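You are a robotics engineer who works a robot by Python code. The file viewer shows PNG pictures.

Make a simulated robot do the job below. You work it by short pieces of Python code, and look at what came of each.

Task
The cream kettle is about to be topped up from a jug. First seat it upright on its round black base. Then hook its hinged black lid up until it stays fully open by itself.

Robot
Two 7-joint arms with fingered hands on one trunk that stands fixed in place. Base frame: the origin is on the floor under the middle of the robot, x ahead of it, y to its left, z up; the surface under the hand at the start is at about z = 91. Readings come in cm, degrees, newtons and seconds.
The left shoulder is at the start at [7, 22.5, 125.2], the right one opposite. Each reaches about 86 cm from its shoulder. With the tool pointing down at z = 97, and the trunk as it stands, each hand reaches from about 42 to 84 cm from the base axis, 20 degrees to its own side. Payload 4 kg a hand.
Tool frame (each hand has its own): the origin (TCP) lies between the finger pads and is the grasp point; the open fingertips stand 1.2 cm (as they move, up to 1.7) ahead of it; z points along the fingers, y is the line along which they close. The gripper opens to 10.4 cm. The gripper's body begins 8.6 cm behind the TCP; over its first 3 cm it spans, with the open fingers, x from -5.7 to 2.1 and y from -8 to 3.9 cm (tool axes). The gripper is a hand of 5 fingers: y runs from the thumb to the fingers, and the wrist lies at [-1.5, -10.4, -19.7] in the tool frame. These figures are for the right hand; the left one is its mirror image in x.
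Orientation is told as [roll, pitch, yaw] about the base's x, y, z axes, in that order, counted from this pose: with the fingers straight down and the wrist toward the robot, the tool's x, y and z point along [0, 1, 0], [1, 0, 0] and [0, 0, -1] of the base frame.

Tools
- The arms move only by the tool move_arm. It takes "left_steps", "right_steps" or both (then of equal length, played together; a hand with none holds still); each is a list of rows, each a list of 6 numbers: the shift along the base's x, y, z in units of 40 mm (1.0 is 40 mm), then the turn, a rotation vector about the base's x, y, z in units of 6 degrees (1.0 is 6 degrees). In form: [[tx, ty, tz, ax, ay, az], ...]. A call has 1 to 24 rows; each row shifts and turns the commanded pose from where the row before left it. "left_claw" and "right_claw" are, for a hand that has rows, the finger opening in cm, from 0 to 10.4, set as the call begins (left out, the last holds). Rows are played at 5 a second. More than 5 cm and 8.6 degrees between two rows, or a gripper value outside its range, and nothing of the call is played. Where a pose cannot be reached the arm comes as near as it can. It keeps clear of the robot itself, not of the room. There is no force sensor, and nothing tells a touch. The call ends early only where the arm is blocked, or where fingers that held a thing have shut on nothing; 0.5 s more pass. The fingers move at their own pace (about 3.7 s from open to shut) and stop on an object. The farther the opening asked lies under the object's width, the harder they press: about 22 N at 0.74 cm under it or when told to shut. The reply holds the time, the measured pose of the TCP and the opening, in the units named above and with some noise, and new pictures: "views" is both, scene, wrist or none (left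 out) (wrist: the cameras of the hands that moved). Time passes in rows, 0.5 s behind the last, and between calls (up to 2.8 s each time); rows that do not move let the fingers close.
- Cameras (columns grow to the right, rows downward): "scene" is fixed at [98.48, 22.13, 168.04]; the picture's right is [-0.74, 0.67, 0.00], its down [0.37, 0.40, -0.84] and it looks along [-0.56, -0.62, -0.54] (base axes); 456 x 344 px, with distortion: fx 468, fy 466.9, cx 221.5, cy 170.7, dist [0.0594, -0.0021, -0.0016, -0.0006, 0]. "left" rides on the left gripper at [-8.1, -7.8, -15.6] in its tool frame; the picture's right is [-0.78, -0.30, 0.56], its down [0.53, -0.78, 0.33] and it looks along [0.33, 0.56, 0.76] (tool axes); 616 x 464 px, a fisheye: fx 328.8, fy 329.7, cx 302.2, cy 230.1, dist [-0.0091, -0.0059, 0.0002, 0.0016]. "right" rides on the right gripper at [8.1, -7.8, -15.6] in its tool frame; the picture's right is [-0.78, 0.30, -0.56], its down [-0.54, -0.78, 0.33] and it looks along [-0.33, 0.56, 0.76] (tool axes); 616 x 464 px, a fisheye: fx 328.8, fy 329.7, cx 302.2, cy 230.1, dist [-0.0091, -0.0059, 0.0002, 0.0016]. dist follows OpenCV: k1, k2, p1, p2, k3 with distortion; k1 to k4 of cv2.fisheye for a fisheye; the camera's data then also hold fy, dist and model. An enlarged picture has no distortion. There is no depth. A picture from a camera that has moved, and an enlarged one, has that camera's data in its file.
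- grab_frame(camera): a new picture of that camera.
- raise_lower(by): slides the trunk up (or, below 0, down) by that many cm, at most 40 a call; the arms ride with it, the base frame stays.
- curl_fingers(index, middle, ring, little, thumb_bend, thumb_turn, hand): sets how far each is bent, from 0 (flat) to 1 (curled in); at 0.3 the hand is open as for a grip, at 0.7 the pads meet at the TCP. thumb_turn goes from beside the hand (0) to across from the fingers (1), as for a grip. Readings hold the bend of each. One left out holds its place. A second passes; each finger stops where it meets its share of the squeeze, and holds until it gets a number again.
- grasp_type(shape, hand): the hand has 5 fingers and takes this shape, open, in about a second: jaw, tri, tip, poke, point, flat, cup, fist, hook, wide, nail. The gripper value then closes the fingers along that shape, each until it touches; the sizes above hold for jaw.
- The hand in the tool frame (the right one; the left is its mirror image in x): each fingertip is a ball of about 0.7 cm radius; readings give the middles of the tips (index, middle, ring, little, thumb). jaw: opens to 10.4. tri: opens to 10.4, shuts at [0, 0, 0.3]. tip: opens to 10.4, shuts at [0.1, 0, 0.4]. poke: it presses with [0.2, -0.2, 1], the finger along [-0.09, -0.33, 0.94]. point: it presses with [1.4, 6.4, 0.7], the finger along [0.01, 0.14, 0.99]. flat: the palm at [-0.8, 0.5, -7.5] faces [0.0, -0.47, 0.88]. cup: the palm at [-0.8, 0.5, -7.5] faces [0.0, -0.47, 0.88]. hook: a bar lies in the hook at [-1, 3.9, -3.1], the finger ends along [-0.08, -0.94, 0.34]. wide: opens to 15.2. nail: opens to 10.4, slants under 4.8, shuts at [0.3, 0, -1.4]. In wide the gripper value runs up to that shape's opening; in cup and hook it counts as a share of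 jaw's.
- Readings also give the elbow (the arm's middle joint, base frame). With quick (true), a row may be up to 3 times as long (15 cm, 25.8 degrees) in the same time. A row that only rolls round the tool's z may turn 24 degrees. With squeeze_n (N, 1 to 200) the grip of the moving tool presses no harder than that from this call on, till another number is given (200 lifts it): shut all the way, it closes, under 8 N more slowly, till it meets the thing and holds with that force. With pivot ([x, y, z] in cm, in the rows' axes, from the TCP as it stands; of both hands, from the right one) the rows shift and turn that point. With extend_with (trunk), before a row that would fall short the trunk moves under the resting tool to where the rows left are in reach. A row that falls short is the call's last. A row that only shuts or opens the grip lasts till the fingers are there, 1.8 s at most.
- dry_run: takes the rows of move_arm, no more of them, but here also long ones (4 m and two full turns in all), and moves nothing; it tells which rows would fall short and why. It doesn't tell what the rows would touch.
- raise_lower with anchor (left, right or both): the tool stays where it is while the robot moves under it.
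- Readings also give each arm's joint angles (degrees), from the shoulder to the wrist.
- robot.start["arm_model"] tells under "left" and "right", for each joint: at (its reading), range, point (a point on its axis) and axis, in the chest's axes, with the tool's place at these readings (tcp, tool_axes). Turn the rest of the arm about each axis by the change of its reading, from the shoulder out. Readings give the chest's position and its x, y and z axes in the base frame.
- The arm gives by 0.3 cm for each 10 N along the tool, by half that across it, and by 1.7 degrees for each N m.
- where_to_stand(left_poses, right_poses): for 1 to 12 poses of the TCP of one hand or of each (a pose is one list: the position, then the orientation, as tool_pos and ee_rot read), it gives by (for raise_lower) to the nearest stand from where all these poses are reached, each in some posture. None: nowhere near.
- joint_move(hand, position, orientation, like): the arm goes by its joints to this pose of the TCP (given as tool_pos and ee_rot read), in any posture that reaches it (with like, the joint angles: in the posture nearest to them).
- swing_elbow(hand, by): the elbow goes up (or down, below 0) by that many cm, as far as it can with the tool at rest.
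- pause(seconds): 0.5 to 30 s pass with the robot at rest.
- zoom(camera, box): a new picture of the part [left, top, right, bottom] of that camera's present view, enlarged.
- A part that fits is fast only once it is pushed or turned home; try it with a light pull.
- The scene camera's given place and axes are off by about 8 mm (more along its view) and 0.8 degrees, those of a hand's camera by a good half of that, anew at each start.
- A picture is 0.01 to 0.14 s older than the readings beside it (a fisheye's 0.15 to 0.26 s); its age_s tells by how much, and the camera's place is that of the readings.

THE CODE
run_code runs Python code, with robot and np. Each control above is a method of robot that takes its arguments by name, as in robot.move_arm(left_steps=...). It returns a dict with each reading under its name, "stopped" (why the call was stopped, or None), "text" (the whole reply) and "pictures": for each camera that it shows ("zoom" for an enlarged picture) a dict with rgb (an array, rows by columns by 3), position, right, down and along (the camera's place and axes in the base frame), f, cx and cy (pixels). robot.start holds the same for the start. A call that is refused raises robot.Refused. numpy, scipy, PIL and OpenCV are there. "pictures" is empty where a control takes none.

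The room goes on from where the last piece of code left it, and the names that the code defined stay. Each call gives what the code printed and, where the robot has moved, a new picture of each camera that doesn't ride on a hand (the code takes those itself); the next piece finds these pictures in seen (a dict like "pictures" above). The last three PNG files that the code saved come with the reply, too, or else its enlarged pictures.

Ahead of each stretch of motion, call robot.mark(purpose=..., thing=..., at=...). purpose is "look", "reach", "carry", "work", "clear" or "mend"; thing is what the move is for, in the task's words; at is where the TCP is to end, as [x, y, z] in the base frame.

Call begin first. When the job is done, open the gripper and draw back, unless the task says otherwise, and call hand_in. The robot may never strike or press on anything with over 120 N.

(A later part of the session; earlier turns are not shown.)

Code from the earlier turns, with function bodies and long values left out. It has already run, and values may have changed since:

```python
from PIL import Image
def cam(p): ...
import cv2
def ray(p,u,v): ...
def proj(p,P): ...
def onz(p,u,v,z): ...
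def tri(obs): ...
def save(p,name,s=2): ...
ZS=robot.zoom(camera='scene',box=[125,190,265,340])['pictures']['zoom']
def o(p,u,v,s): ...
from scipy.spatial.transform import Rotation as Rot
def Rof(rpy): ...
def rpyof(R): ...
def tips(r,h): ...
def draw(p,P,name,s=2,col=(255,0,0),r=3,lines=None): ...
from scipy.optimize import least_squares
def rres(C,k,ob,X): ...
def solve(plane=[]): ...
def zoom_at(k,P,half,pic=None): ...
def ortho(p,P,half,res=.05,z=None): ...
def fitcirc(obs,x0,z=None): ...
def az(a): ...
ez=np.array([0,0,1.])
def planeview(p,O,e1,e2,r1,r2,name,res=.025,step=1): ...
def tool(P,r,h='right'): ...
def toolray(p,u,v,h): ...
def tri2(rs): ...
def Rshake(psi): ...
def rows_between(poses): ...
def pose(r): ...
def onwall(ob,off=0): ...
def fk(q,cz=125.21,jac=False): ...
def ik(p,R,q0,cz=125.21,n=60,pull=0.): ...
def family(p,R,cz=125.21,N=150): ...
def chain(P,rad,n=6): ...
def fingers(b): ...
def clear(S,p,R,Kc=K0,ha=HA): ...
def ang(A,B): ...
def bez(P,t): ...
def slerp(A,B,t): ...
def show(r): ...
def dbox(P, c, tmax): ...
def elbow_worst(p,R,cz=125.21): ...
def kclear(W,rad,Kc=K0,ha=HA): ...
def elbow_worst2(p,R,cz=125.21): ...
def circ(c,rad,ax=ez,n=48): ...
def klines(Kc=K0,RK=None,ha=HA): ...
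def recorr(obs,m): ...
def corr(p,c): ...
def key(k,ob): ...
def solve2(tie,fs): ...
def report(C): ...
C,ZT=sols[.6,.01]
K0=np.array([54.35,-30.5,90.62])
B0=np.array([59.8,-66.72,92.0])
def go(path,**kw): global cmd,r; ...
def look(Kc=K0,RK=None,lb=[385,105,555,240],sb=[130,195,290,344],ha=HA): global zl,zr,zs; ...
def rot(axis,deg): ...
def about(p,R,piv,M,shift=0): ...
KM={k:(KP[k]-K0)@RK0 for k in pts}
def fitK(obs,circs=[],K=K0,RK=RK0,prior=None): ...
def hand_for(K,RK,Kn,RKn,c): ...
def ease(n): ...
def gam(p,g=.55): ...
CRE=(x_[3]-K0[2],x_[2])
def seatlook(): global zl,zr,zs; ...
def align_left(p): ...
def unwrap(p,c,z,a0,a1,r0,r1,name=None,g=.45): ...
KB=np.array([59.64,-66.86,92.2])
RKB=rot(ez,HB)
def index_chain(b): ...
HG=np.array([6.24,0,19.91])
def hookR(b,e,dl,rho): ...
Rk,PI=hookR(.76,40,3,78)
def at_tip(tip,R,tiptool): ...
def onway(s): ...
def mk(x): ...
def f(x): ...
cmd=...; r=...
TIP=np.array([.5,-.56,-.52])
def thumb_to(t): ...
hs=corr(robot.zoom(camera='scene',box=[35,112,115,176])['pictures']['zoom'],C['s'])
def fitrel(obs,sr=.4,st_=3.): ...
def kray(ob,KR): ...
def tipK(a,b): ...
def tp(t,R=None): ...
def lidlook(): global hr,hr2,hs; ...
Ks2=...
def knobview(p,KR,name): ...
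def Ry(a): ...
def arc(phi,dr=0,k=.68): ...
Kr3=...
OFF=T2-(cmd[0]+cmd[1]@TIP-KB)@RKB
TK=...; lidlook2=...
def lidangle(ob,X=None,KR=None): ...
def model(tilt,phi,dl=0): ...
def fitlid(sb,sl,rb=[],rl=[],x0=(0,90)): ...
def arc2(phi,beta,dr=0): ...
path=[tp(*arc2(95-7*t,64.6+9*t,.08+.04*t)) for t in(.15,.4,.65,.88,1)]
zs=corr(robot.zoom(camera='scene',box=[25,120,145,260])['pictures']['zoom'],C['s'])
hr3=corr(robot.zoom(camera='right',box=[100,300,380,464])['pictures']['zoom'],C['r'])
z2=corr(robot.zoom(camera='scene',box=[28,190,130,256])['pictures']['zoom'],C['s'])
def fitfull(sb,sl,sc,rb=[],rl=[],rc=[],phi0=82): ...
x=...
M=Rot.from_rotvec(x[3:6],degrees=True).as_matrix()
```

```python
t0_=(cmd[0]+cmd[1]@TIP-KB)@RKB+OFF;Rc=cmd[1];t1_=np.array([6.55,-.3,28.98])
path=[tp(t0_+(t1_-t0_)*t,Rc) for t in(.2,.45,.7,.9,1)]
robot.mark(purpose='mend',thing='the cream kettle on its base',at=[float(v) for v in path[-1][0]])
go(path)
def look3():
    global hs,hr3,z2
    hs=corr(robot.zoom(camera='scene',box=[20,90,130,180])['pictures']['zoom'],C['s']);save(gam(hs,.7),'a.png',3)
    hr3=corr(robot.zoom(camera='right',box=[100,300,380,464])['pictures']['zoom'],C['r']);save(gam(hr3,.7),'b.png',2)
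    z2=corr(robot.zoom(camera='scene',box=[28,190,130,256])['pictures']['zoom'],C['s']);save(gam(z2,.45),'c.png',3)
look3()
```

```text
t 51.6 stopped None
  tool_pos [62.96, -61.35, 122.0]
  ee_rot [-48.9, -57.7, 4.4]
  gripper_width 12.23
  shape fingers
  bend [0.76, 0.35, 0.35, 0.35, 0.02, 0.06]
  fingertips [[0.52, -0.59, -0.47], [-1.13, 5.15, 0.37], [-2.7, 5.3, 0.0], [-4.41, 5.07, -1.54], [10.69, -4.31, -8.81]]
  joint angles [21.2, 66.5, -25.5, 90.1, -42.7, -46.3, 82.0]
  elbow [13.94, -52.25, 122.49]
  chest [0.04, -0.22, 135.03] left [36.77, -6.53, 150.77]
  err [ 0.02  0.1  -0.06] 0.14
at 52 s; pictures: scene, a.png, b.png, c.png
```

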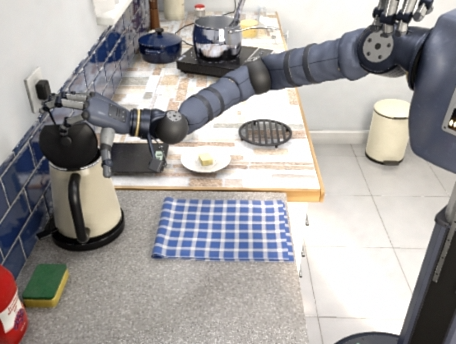

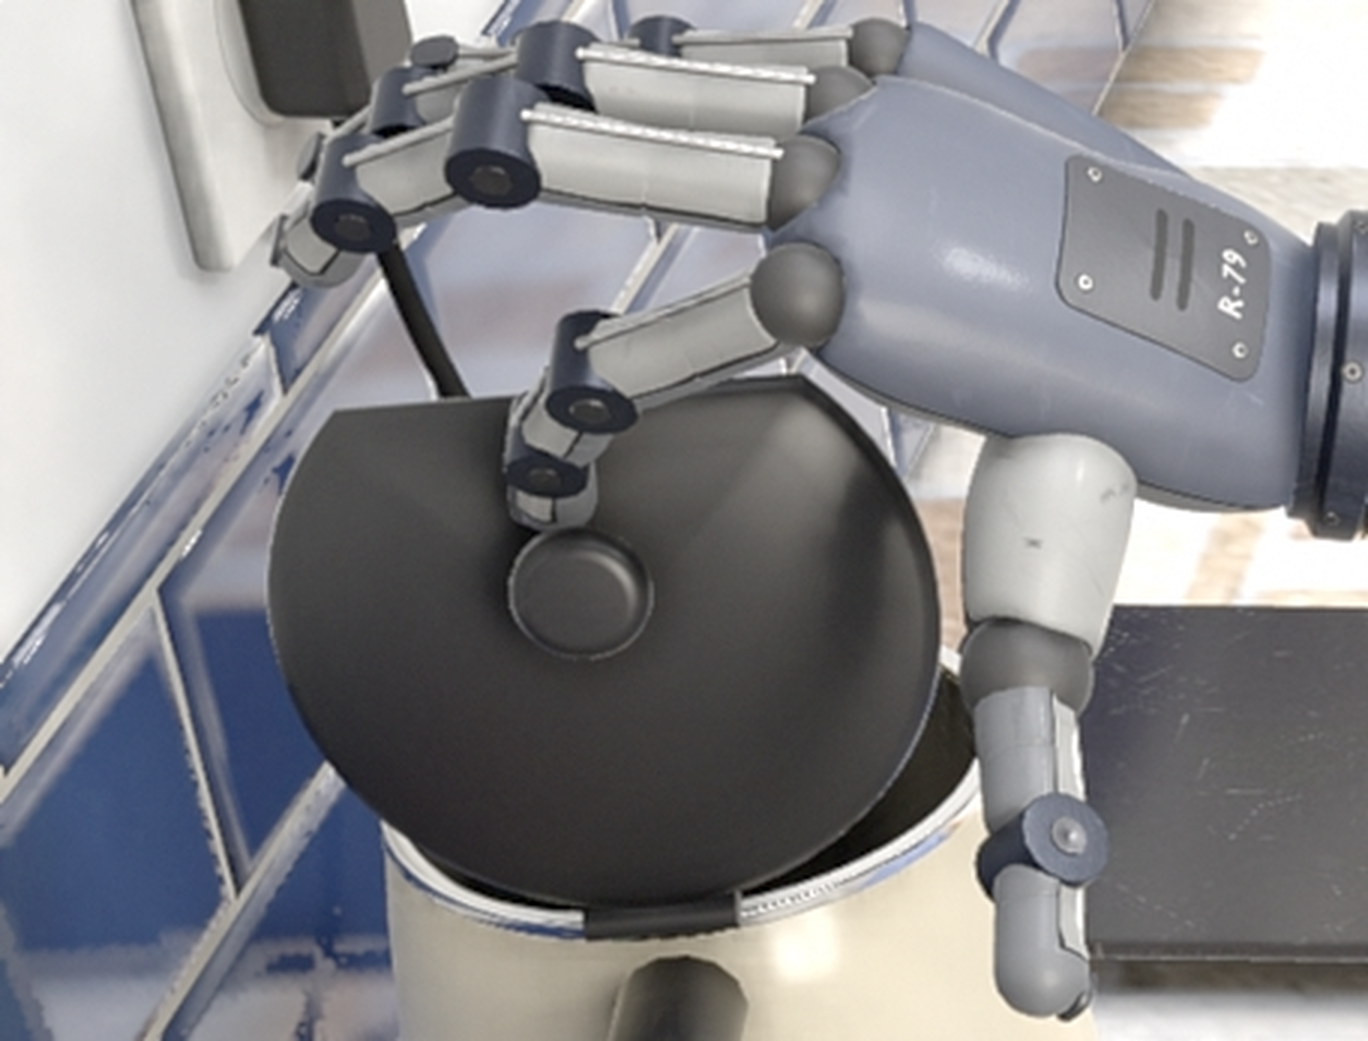

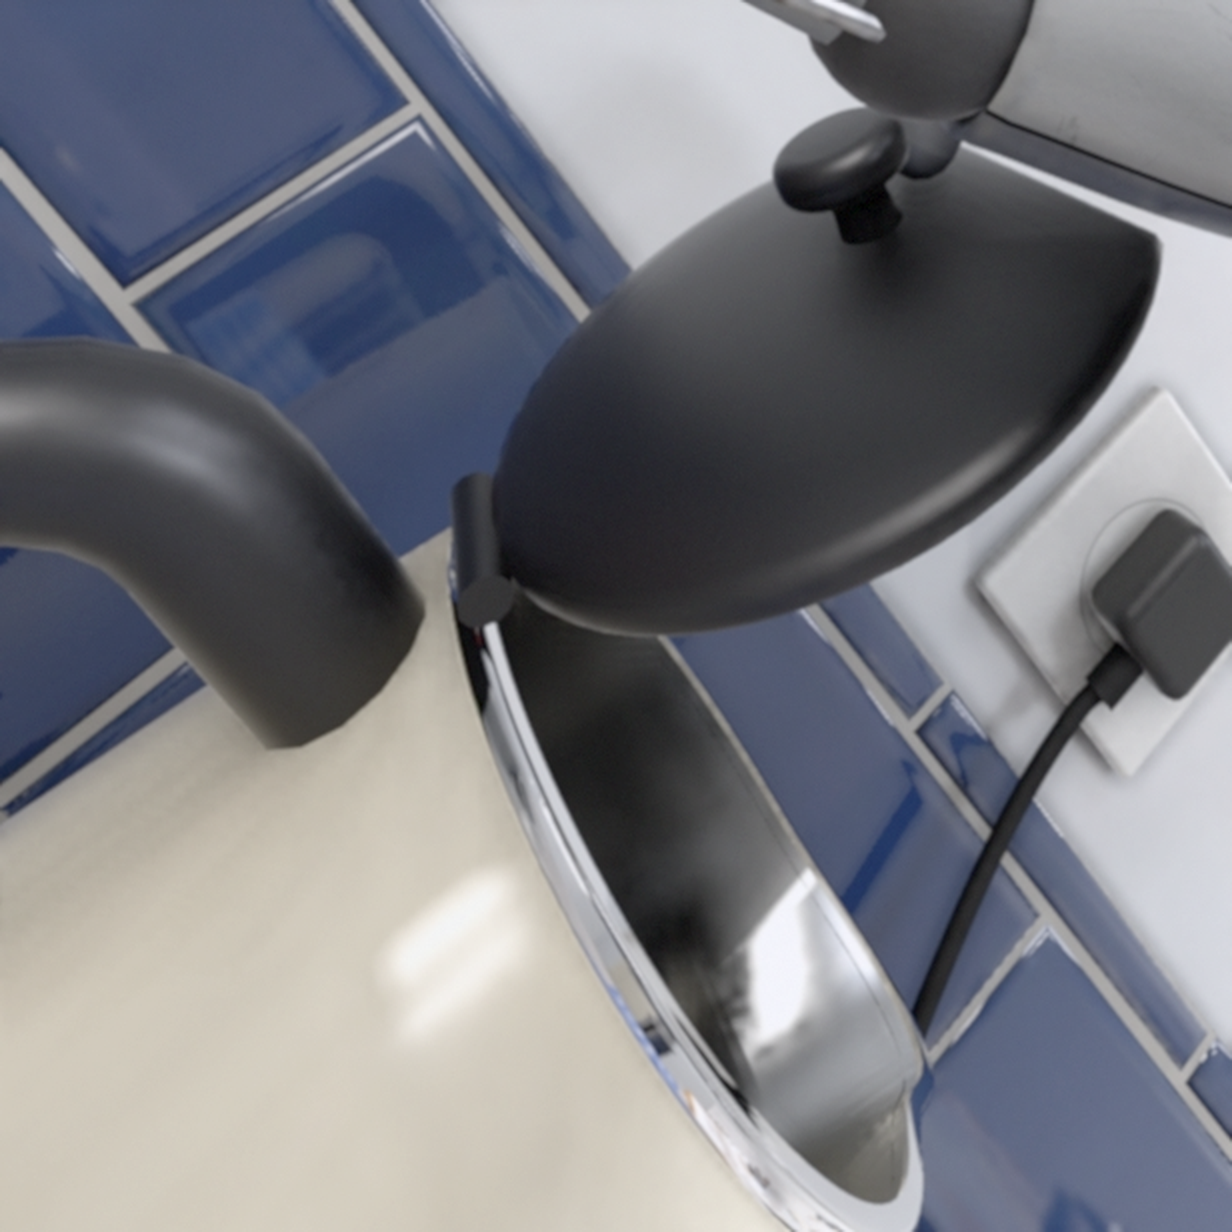

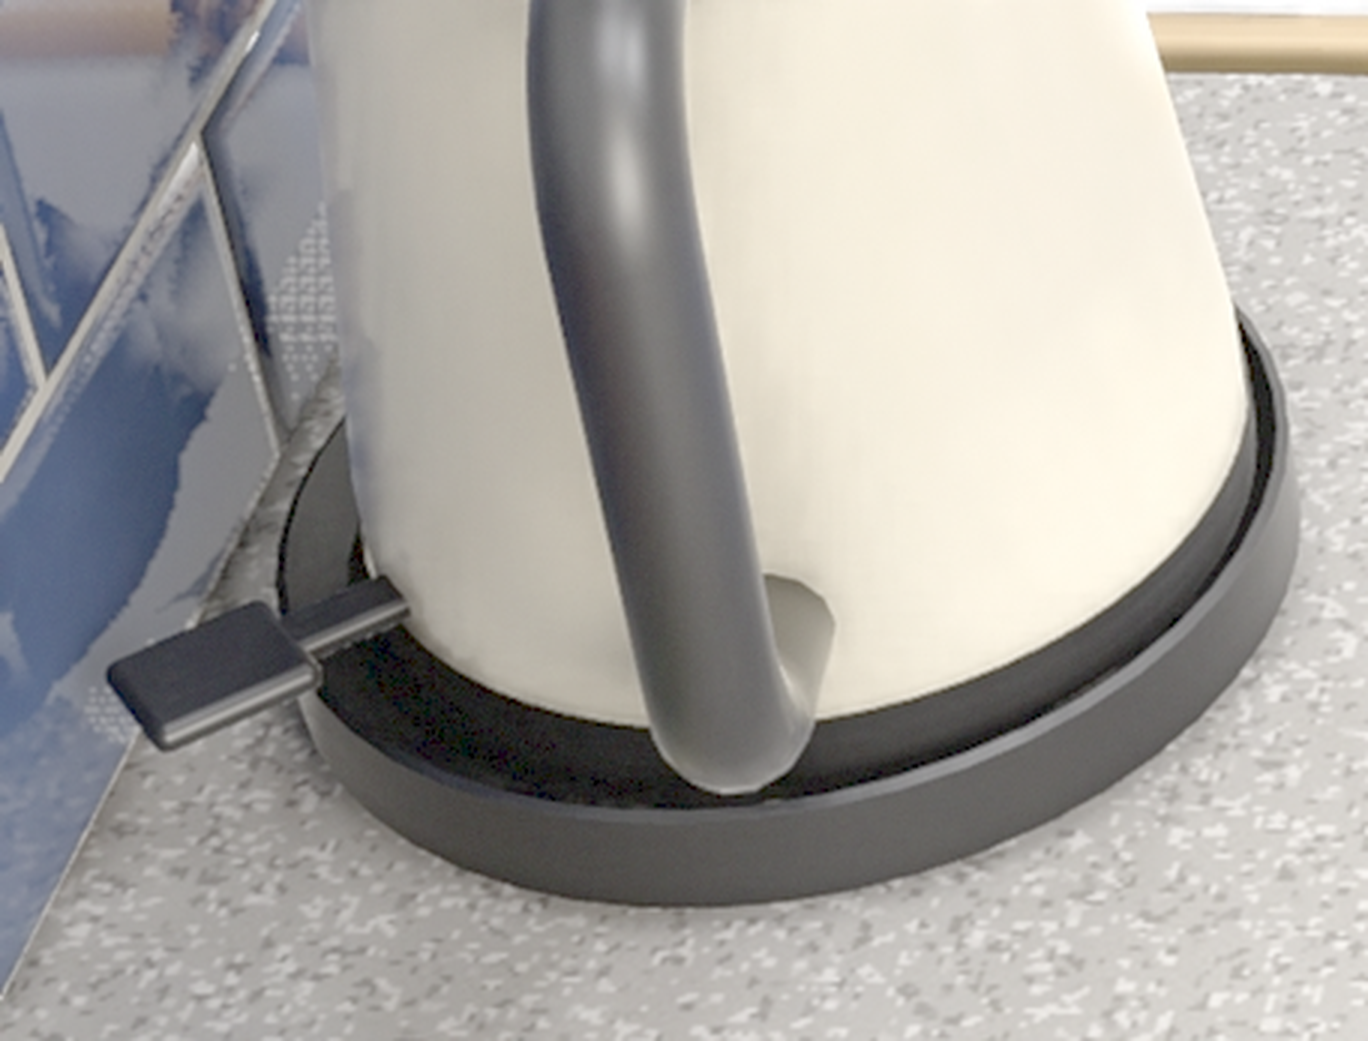

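```python
x=fitfull([('h1',o(hs,737,908,3)),('h2',o(hs,584,924,3))],[('B',o(hs,333,409,3)),('A',o(hs,802,374,3)),('knob',o(hs,579,598,3))],
 [(CRE,o(z2,*q,3)) for q in[(420,645),(500,696),(600,723),(850,716),(980,680),(1100,613),(1200,517),(1243,415)]],
 [('h1',o(hr3,485,602,2)),('h2',o(hr3,473,491,2))],[('knob',o(hr3,828,143,2)),('A',o(hr3,1161,246,2))],
 [((19.58,7.57),o(hr3,885,1203,2))])
t0_=(cmd[0]+cmd[1]@TIP-KB)@RKB+OFF
path=[tp(t0_+np.array(d),Rc) for d in([.05,0,.25],[.2,0,.7],[.55,.05,1.4],[1.0,.15,2.2],[1.3,.3,2.7])]
robot.mark(purpose='clear',thing="the kettle's hinged black lid",at=[float(v) for v in path[-1][0]])
go(path);look3()
```

```text
shift [ 0.25  0.31 -0.13] rot(r,s,h) [-0.22 -0.55 -4.31] lid 83.2 cam [ 0.2  -0.01 -0.57  0.16  0.6  -0.31] res 0.38
t 52.9 stopped None
  tool_pos [63.4, -60.1, 124.72]
  ee_rot [-48.8, -57.8, 4.2]
  gripper_width 12.15
  shape fingers
  bend [0.76, 0.35, 0.35, 0.35, 0.02, 0.06]
  fingertips [[0.43, -0.67, -0.61], [-1.13, 5.15, 0.37], [-2.7, 5.3, 0.0], [-4.41, 5.07, -1.54], [10.69, -4.31, -8.81]]
  joint angles [24.1, 66.9, -25.4, 93.1, -37.5, -47.4, 75.9]
  elbow [14.11, -52.44, 123.23]
  chest [-0.05, 0.14, 135.13] left [36.79, -6.37, 150.83]
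  err [ 0.09  0.07 -0.04] 0.07
at 53 s; pictures: scene, a.png, b.png, c.png
```

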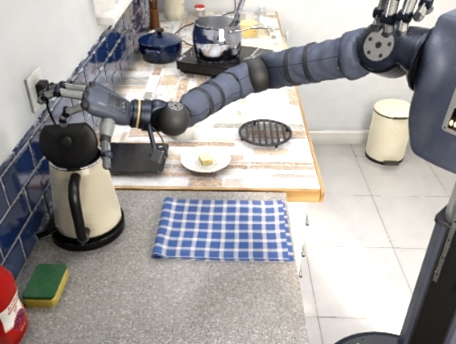

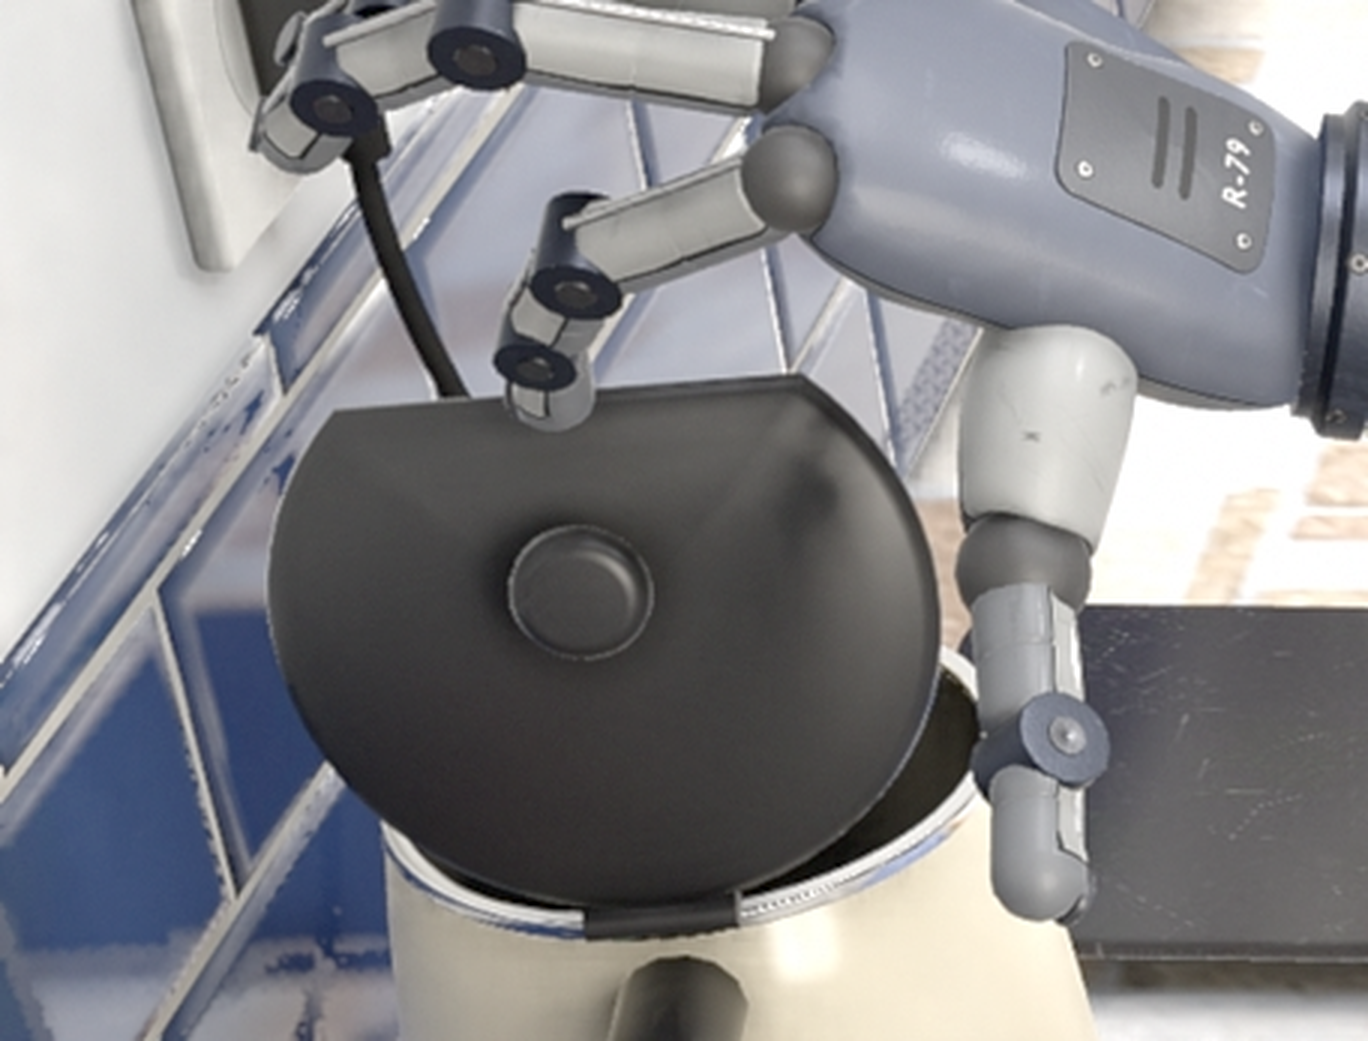

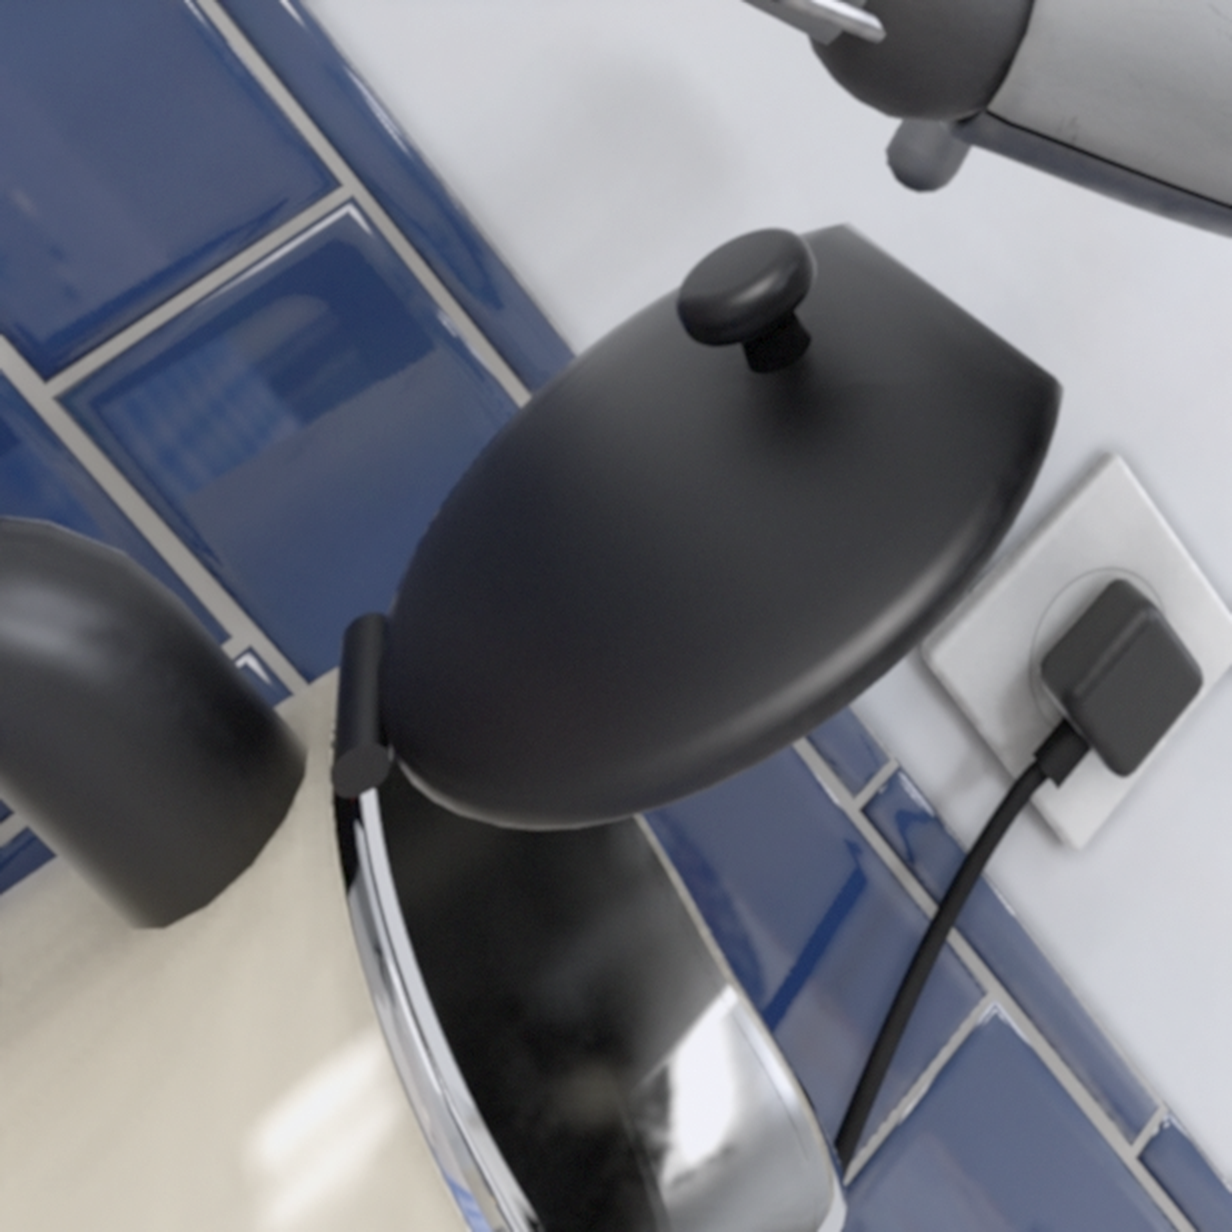

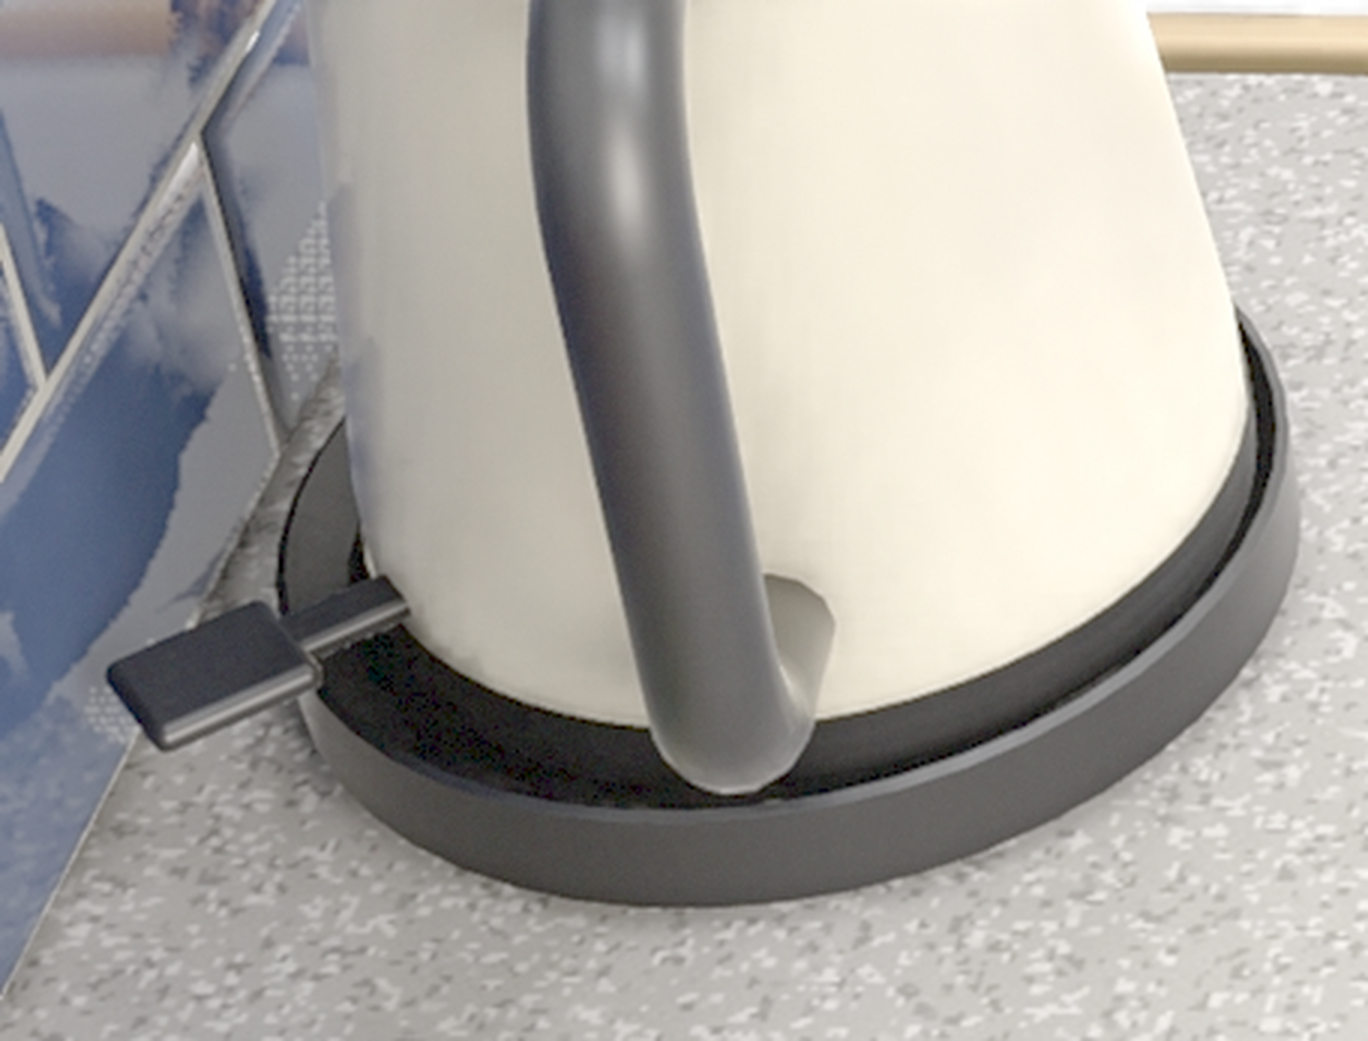

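```python
def sideview(p,c,name):
    v=c-p['position'];v[2]=0;v/=np.linalg.norm(v);e=np.cross(v,ez);res=.02
    a=np.arange(-11,11,res);b=np.arange(24,-4,-res);A,B=np.meshgrid(a,b)
    uv=proj(p,c+A.ravel()[:,None]*e+B.ravel()[:,None]*ez).astype(np.float32)
    im=cv2.remap(p['rgb'],uv[:,0].reshape(A.shape),uv[:,1].reshape(A.shape),cv2.INTER_CUBIC);g=cv2.GaussianBlur(im.astype(np.float32),(0,0),1.5);gx=np.linalg.norm(np.gradient(g,axis=1),axis=2)
    out=[]
    for sg in(-1,1):
        best=None;hh=np.arange(4,16,.1);rows=((24-hh)/res).astype(int)
        for x4 in np.arange(6.8,8.3,.01):
            for sl in np.arange(.06,.14,.001):
                cols=np.round((sg*(x4-sl*(hh-4))+11)/res).astype(int);sc=np.sqrt(gx[rows,cols]).mean()
                if best is None or sc>best[0]: best=(sc,x4,sl)
        out.append(best);cv2.line(im,(int((sg*best[1]+11)/res),int(20/res)),(int((sg*(best[1]-12*best[2])+11)/res),int(8/res)),(255,0,0),1)
    print(name,'centre at h=4: %.2f  radius %.2f  lean to the right: %.2f deg'%((out[1][1]-out[0][1])/2,(out[1][1]+out[0][1])/2,np.degrees((out[0][2]-out[1][2])/2)));Image.fromarray(im).save(name)
zk=corr(robot.zoom(camera='scene',box=[35,160,135,245])['pictures']['zoom'],C['s'])
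sideview(zk,np.r_[B0[:2],92.2],'a.png');sideview(corr(ZS,C['s']),K0,'b.png')
u1=align_left(corr(robot.zoom(camera='left',box=[535,85,616,165])['pictures']['zoom'],C['l']));save(gam(u1,.5),'c.png',2)
```

```text
a.png centre at h=4: 0.54  radius 7.74  lean to the right: 0.20 deg
b.png centre at h=4: -0.14  radius 7.81  lean to the right: 0.46 deg
left shift [array([ 0.05, -0.15]), array([ 0.05, -0.15]), array([-1.2, -0.8]), array([ 0.05, -0.15])]
at 53 s; pictures: a.png, b.png, c.png
```

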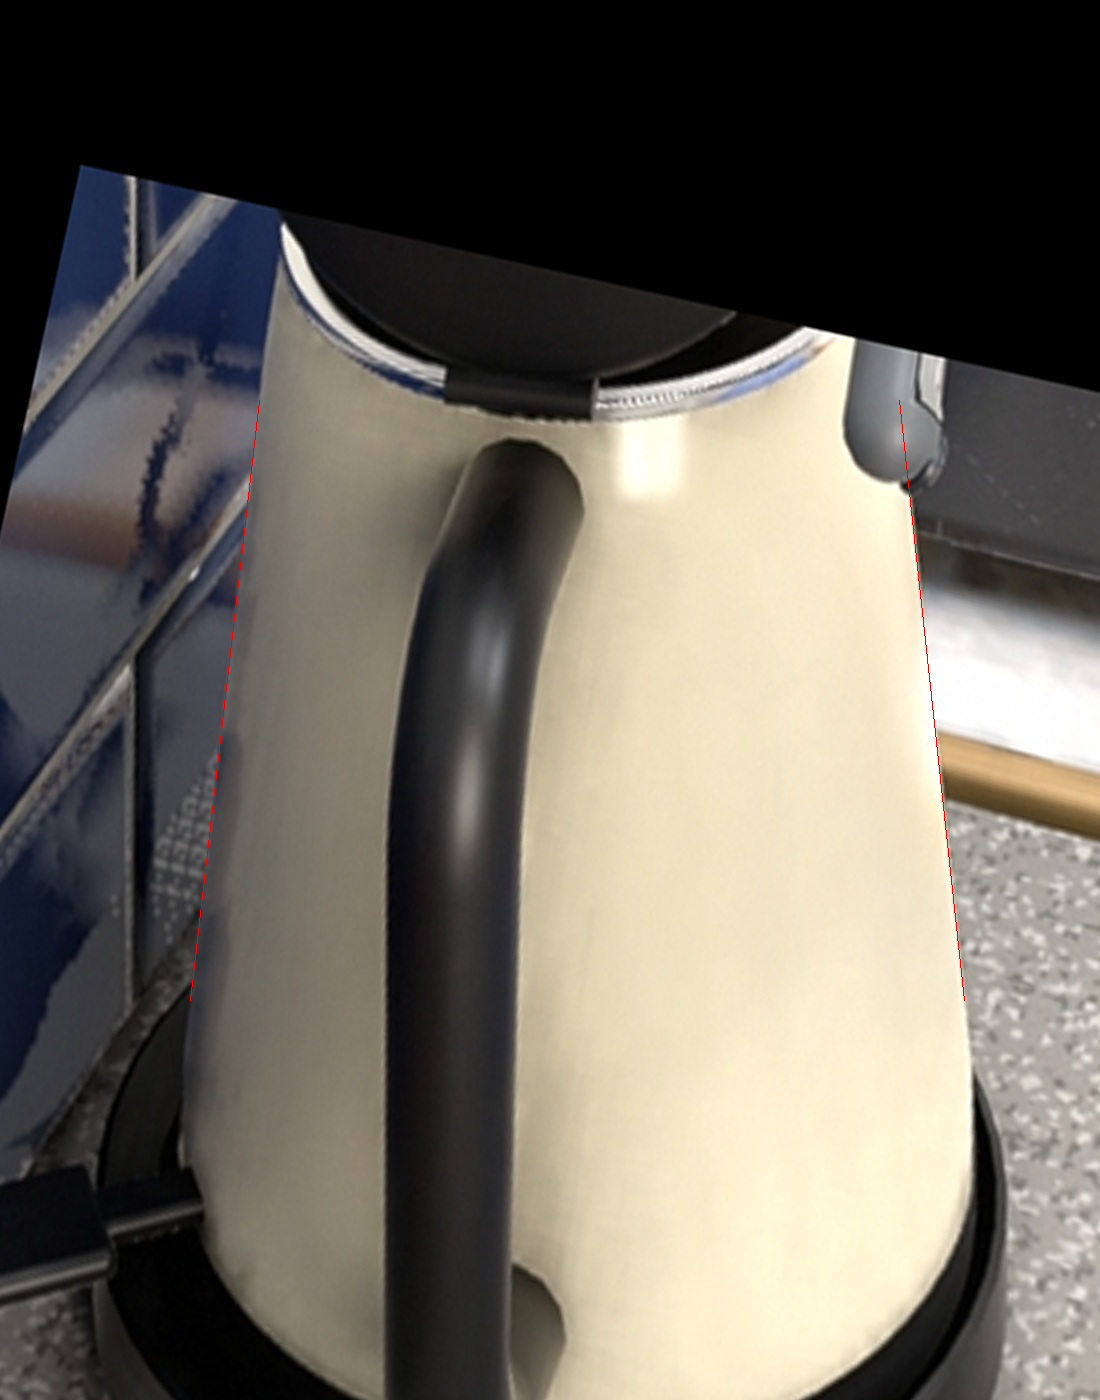

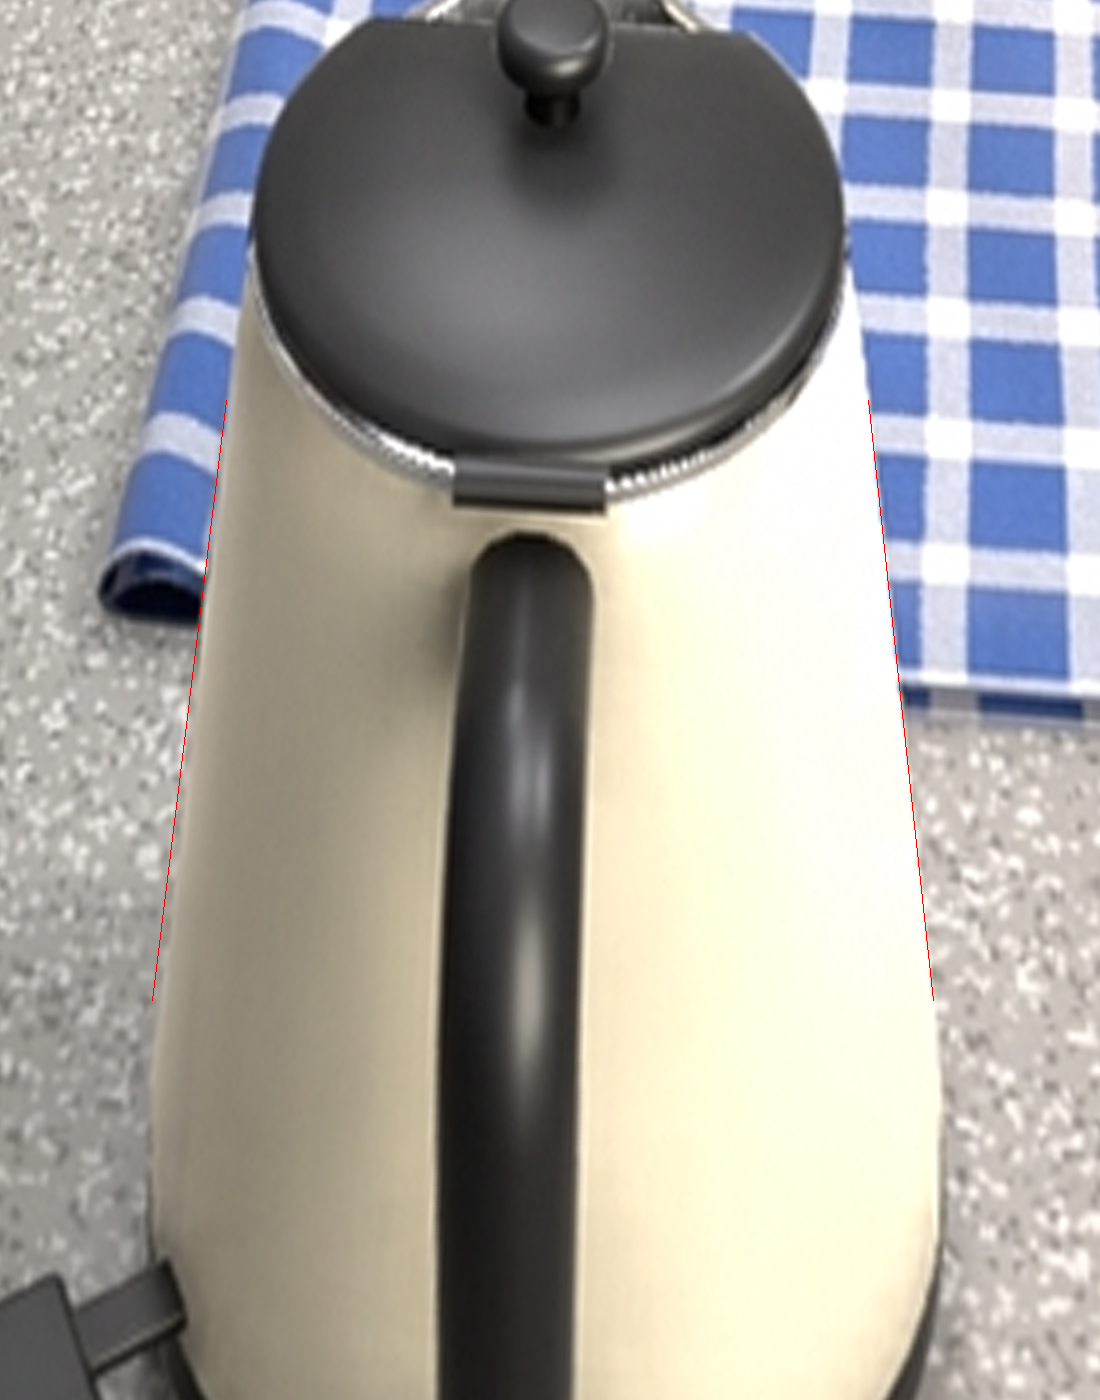

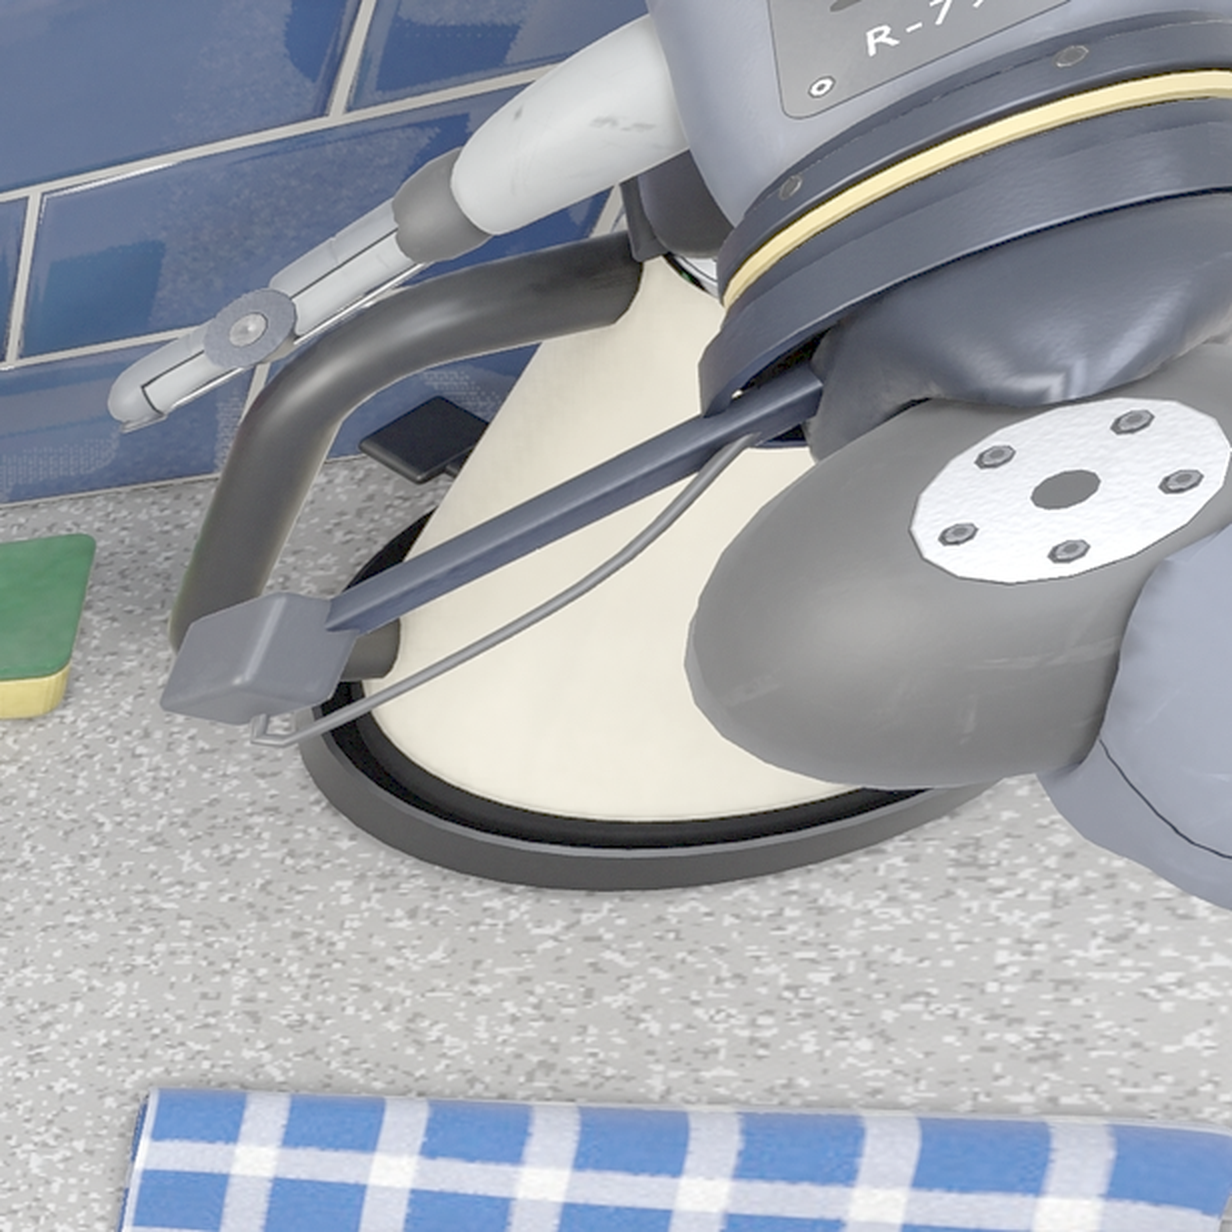

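```python
a0=cmd;ctrl=[a0[0],a0[0]+RKB@[2,3,4],a0[0]+RKB@[9,16,6]]
path=[(bez(ctrl,t),a0[1]) for t in ease(12)]
d=robot.dry_run(right_steps=rows_between([cmd]+path))['text'];print(d)
if 'every row is in reach' in d:
    robot.mark(purpose='clear',thing='the cream kettle',at=[float(v) for v in path[-1][0]])
    go(path,right_claw=10.4)
    r=robot.pause(seconds=1.5);show(r)
    hs=corr(robot.zoom(camera='scene',box=[20,90,130,180])['pictures']['zoom'],C['s']);save(gam(hs,.7),'a.png',3)
    save(gam(robot.zoom(camera='left',box=[540,50,616,160])['pictures']['zoom'],.7),'b.png',2)
    save(robot.grab_frame(camera='scene')['pictures']['scene'],'c.png',3)
```

```text
every row is in reach
right fingertips at the last pose, as now bent (base frame): [[53.3, -43.8, 130.2], [56.0, -45.4, 135.4], [54.9, -46.3, 136.3], [52.8, -46.4, 137.4], [52.3, -31.0, 125.9]]
t 55.7 stopped None
  tool_pos [53.69, -44.35, 130.79]
  ee_rot [-48.8, -57.8, 4.4]
  gripper_width 9.85
  shape jaw
  bend [0.3, 0.3, 0.3, 0.33, 0.33, 0.97]
  fingertips [[0.62, 5.79, 0.33], [-1.16, 5.94, 0.35], [-2.66, 5.91, -0.02], [-4.19, 5.39, -1.76], [0.03, -5.9, 0.17]]
  joint angles [22.0, 70.4, -26.3, 131.0, -27.7, -79.8, 58.2]
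  elbow [13.07, -53.06, 124.75]
  chest [0.07, -0.01, 135.23] left [36.79, -6.38, 150.83]
  err [0.07 0.22 0.03] 0.16
t 57.2 stopped None
  tool_pos [53.73, -44.4, 130.76]
  ee_rot [-48.8, -57.8, 4.3]
  gripper_width 9.85
  shape jaw
  bend [0.3, 0.3, 0.3, 0.33, 0.33, 0.97]
  fingertips [[0.62, 5.79, 0.33], [-1.16, 5.94, 0.35], [-2.66, 5.91, -0.02], [-4.19, 5.39, -1.76], [0.03, -5.9, 0.17]]
  joint angles [21.9, 70.4, -26.3, 130.9, -27.7, -79.8, 58.3]
  elbow [13.07, -53.06, 124.75]
  chest [0.08, -0.02, 135.23] left [36.79, -6.38, 150.83]
at 57 s; pictures: scene, a.png, b.png, c.png
```

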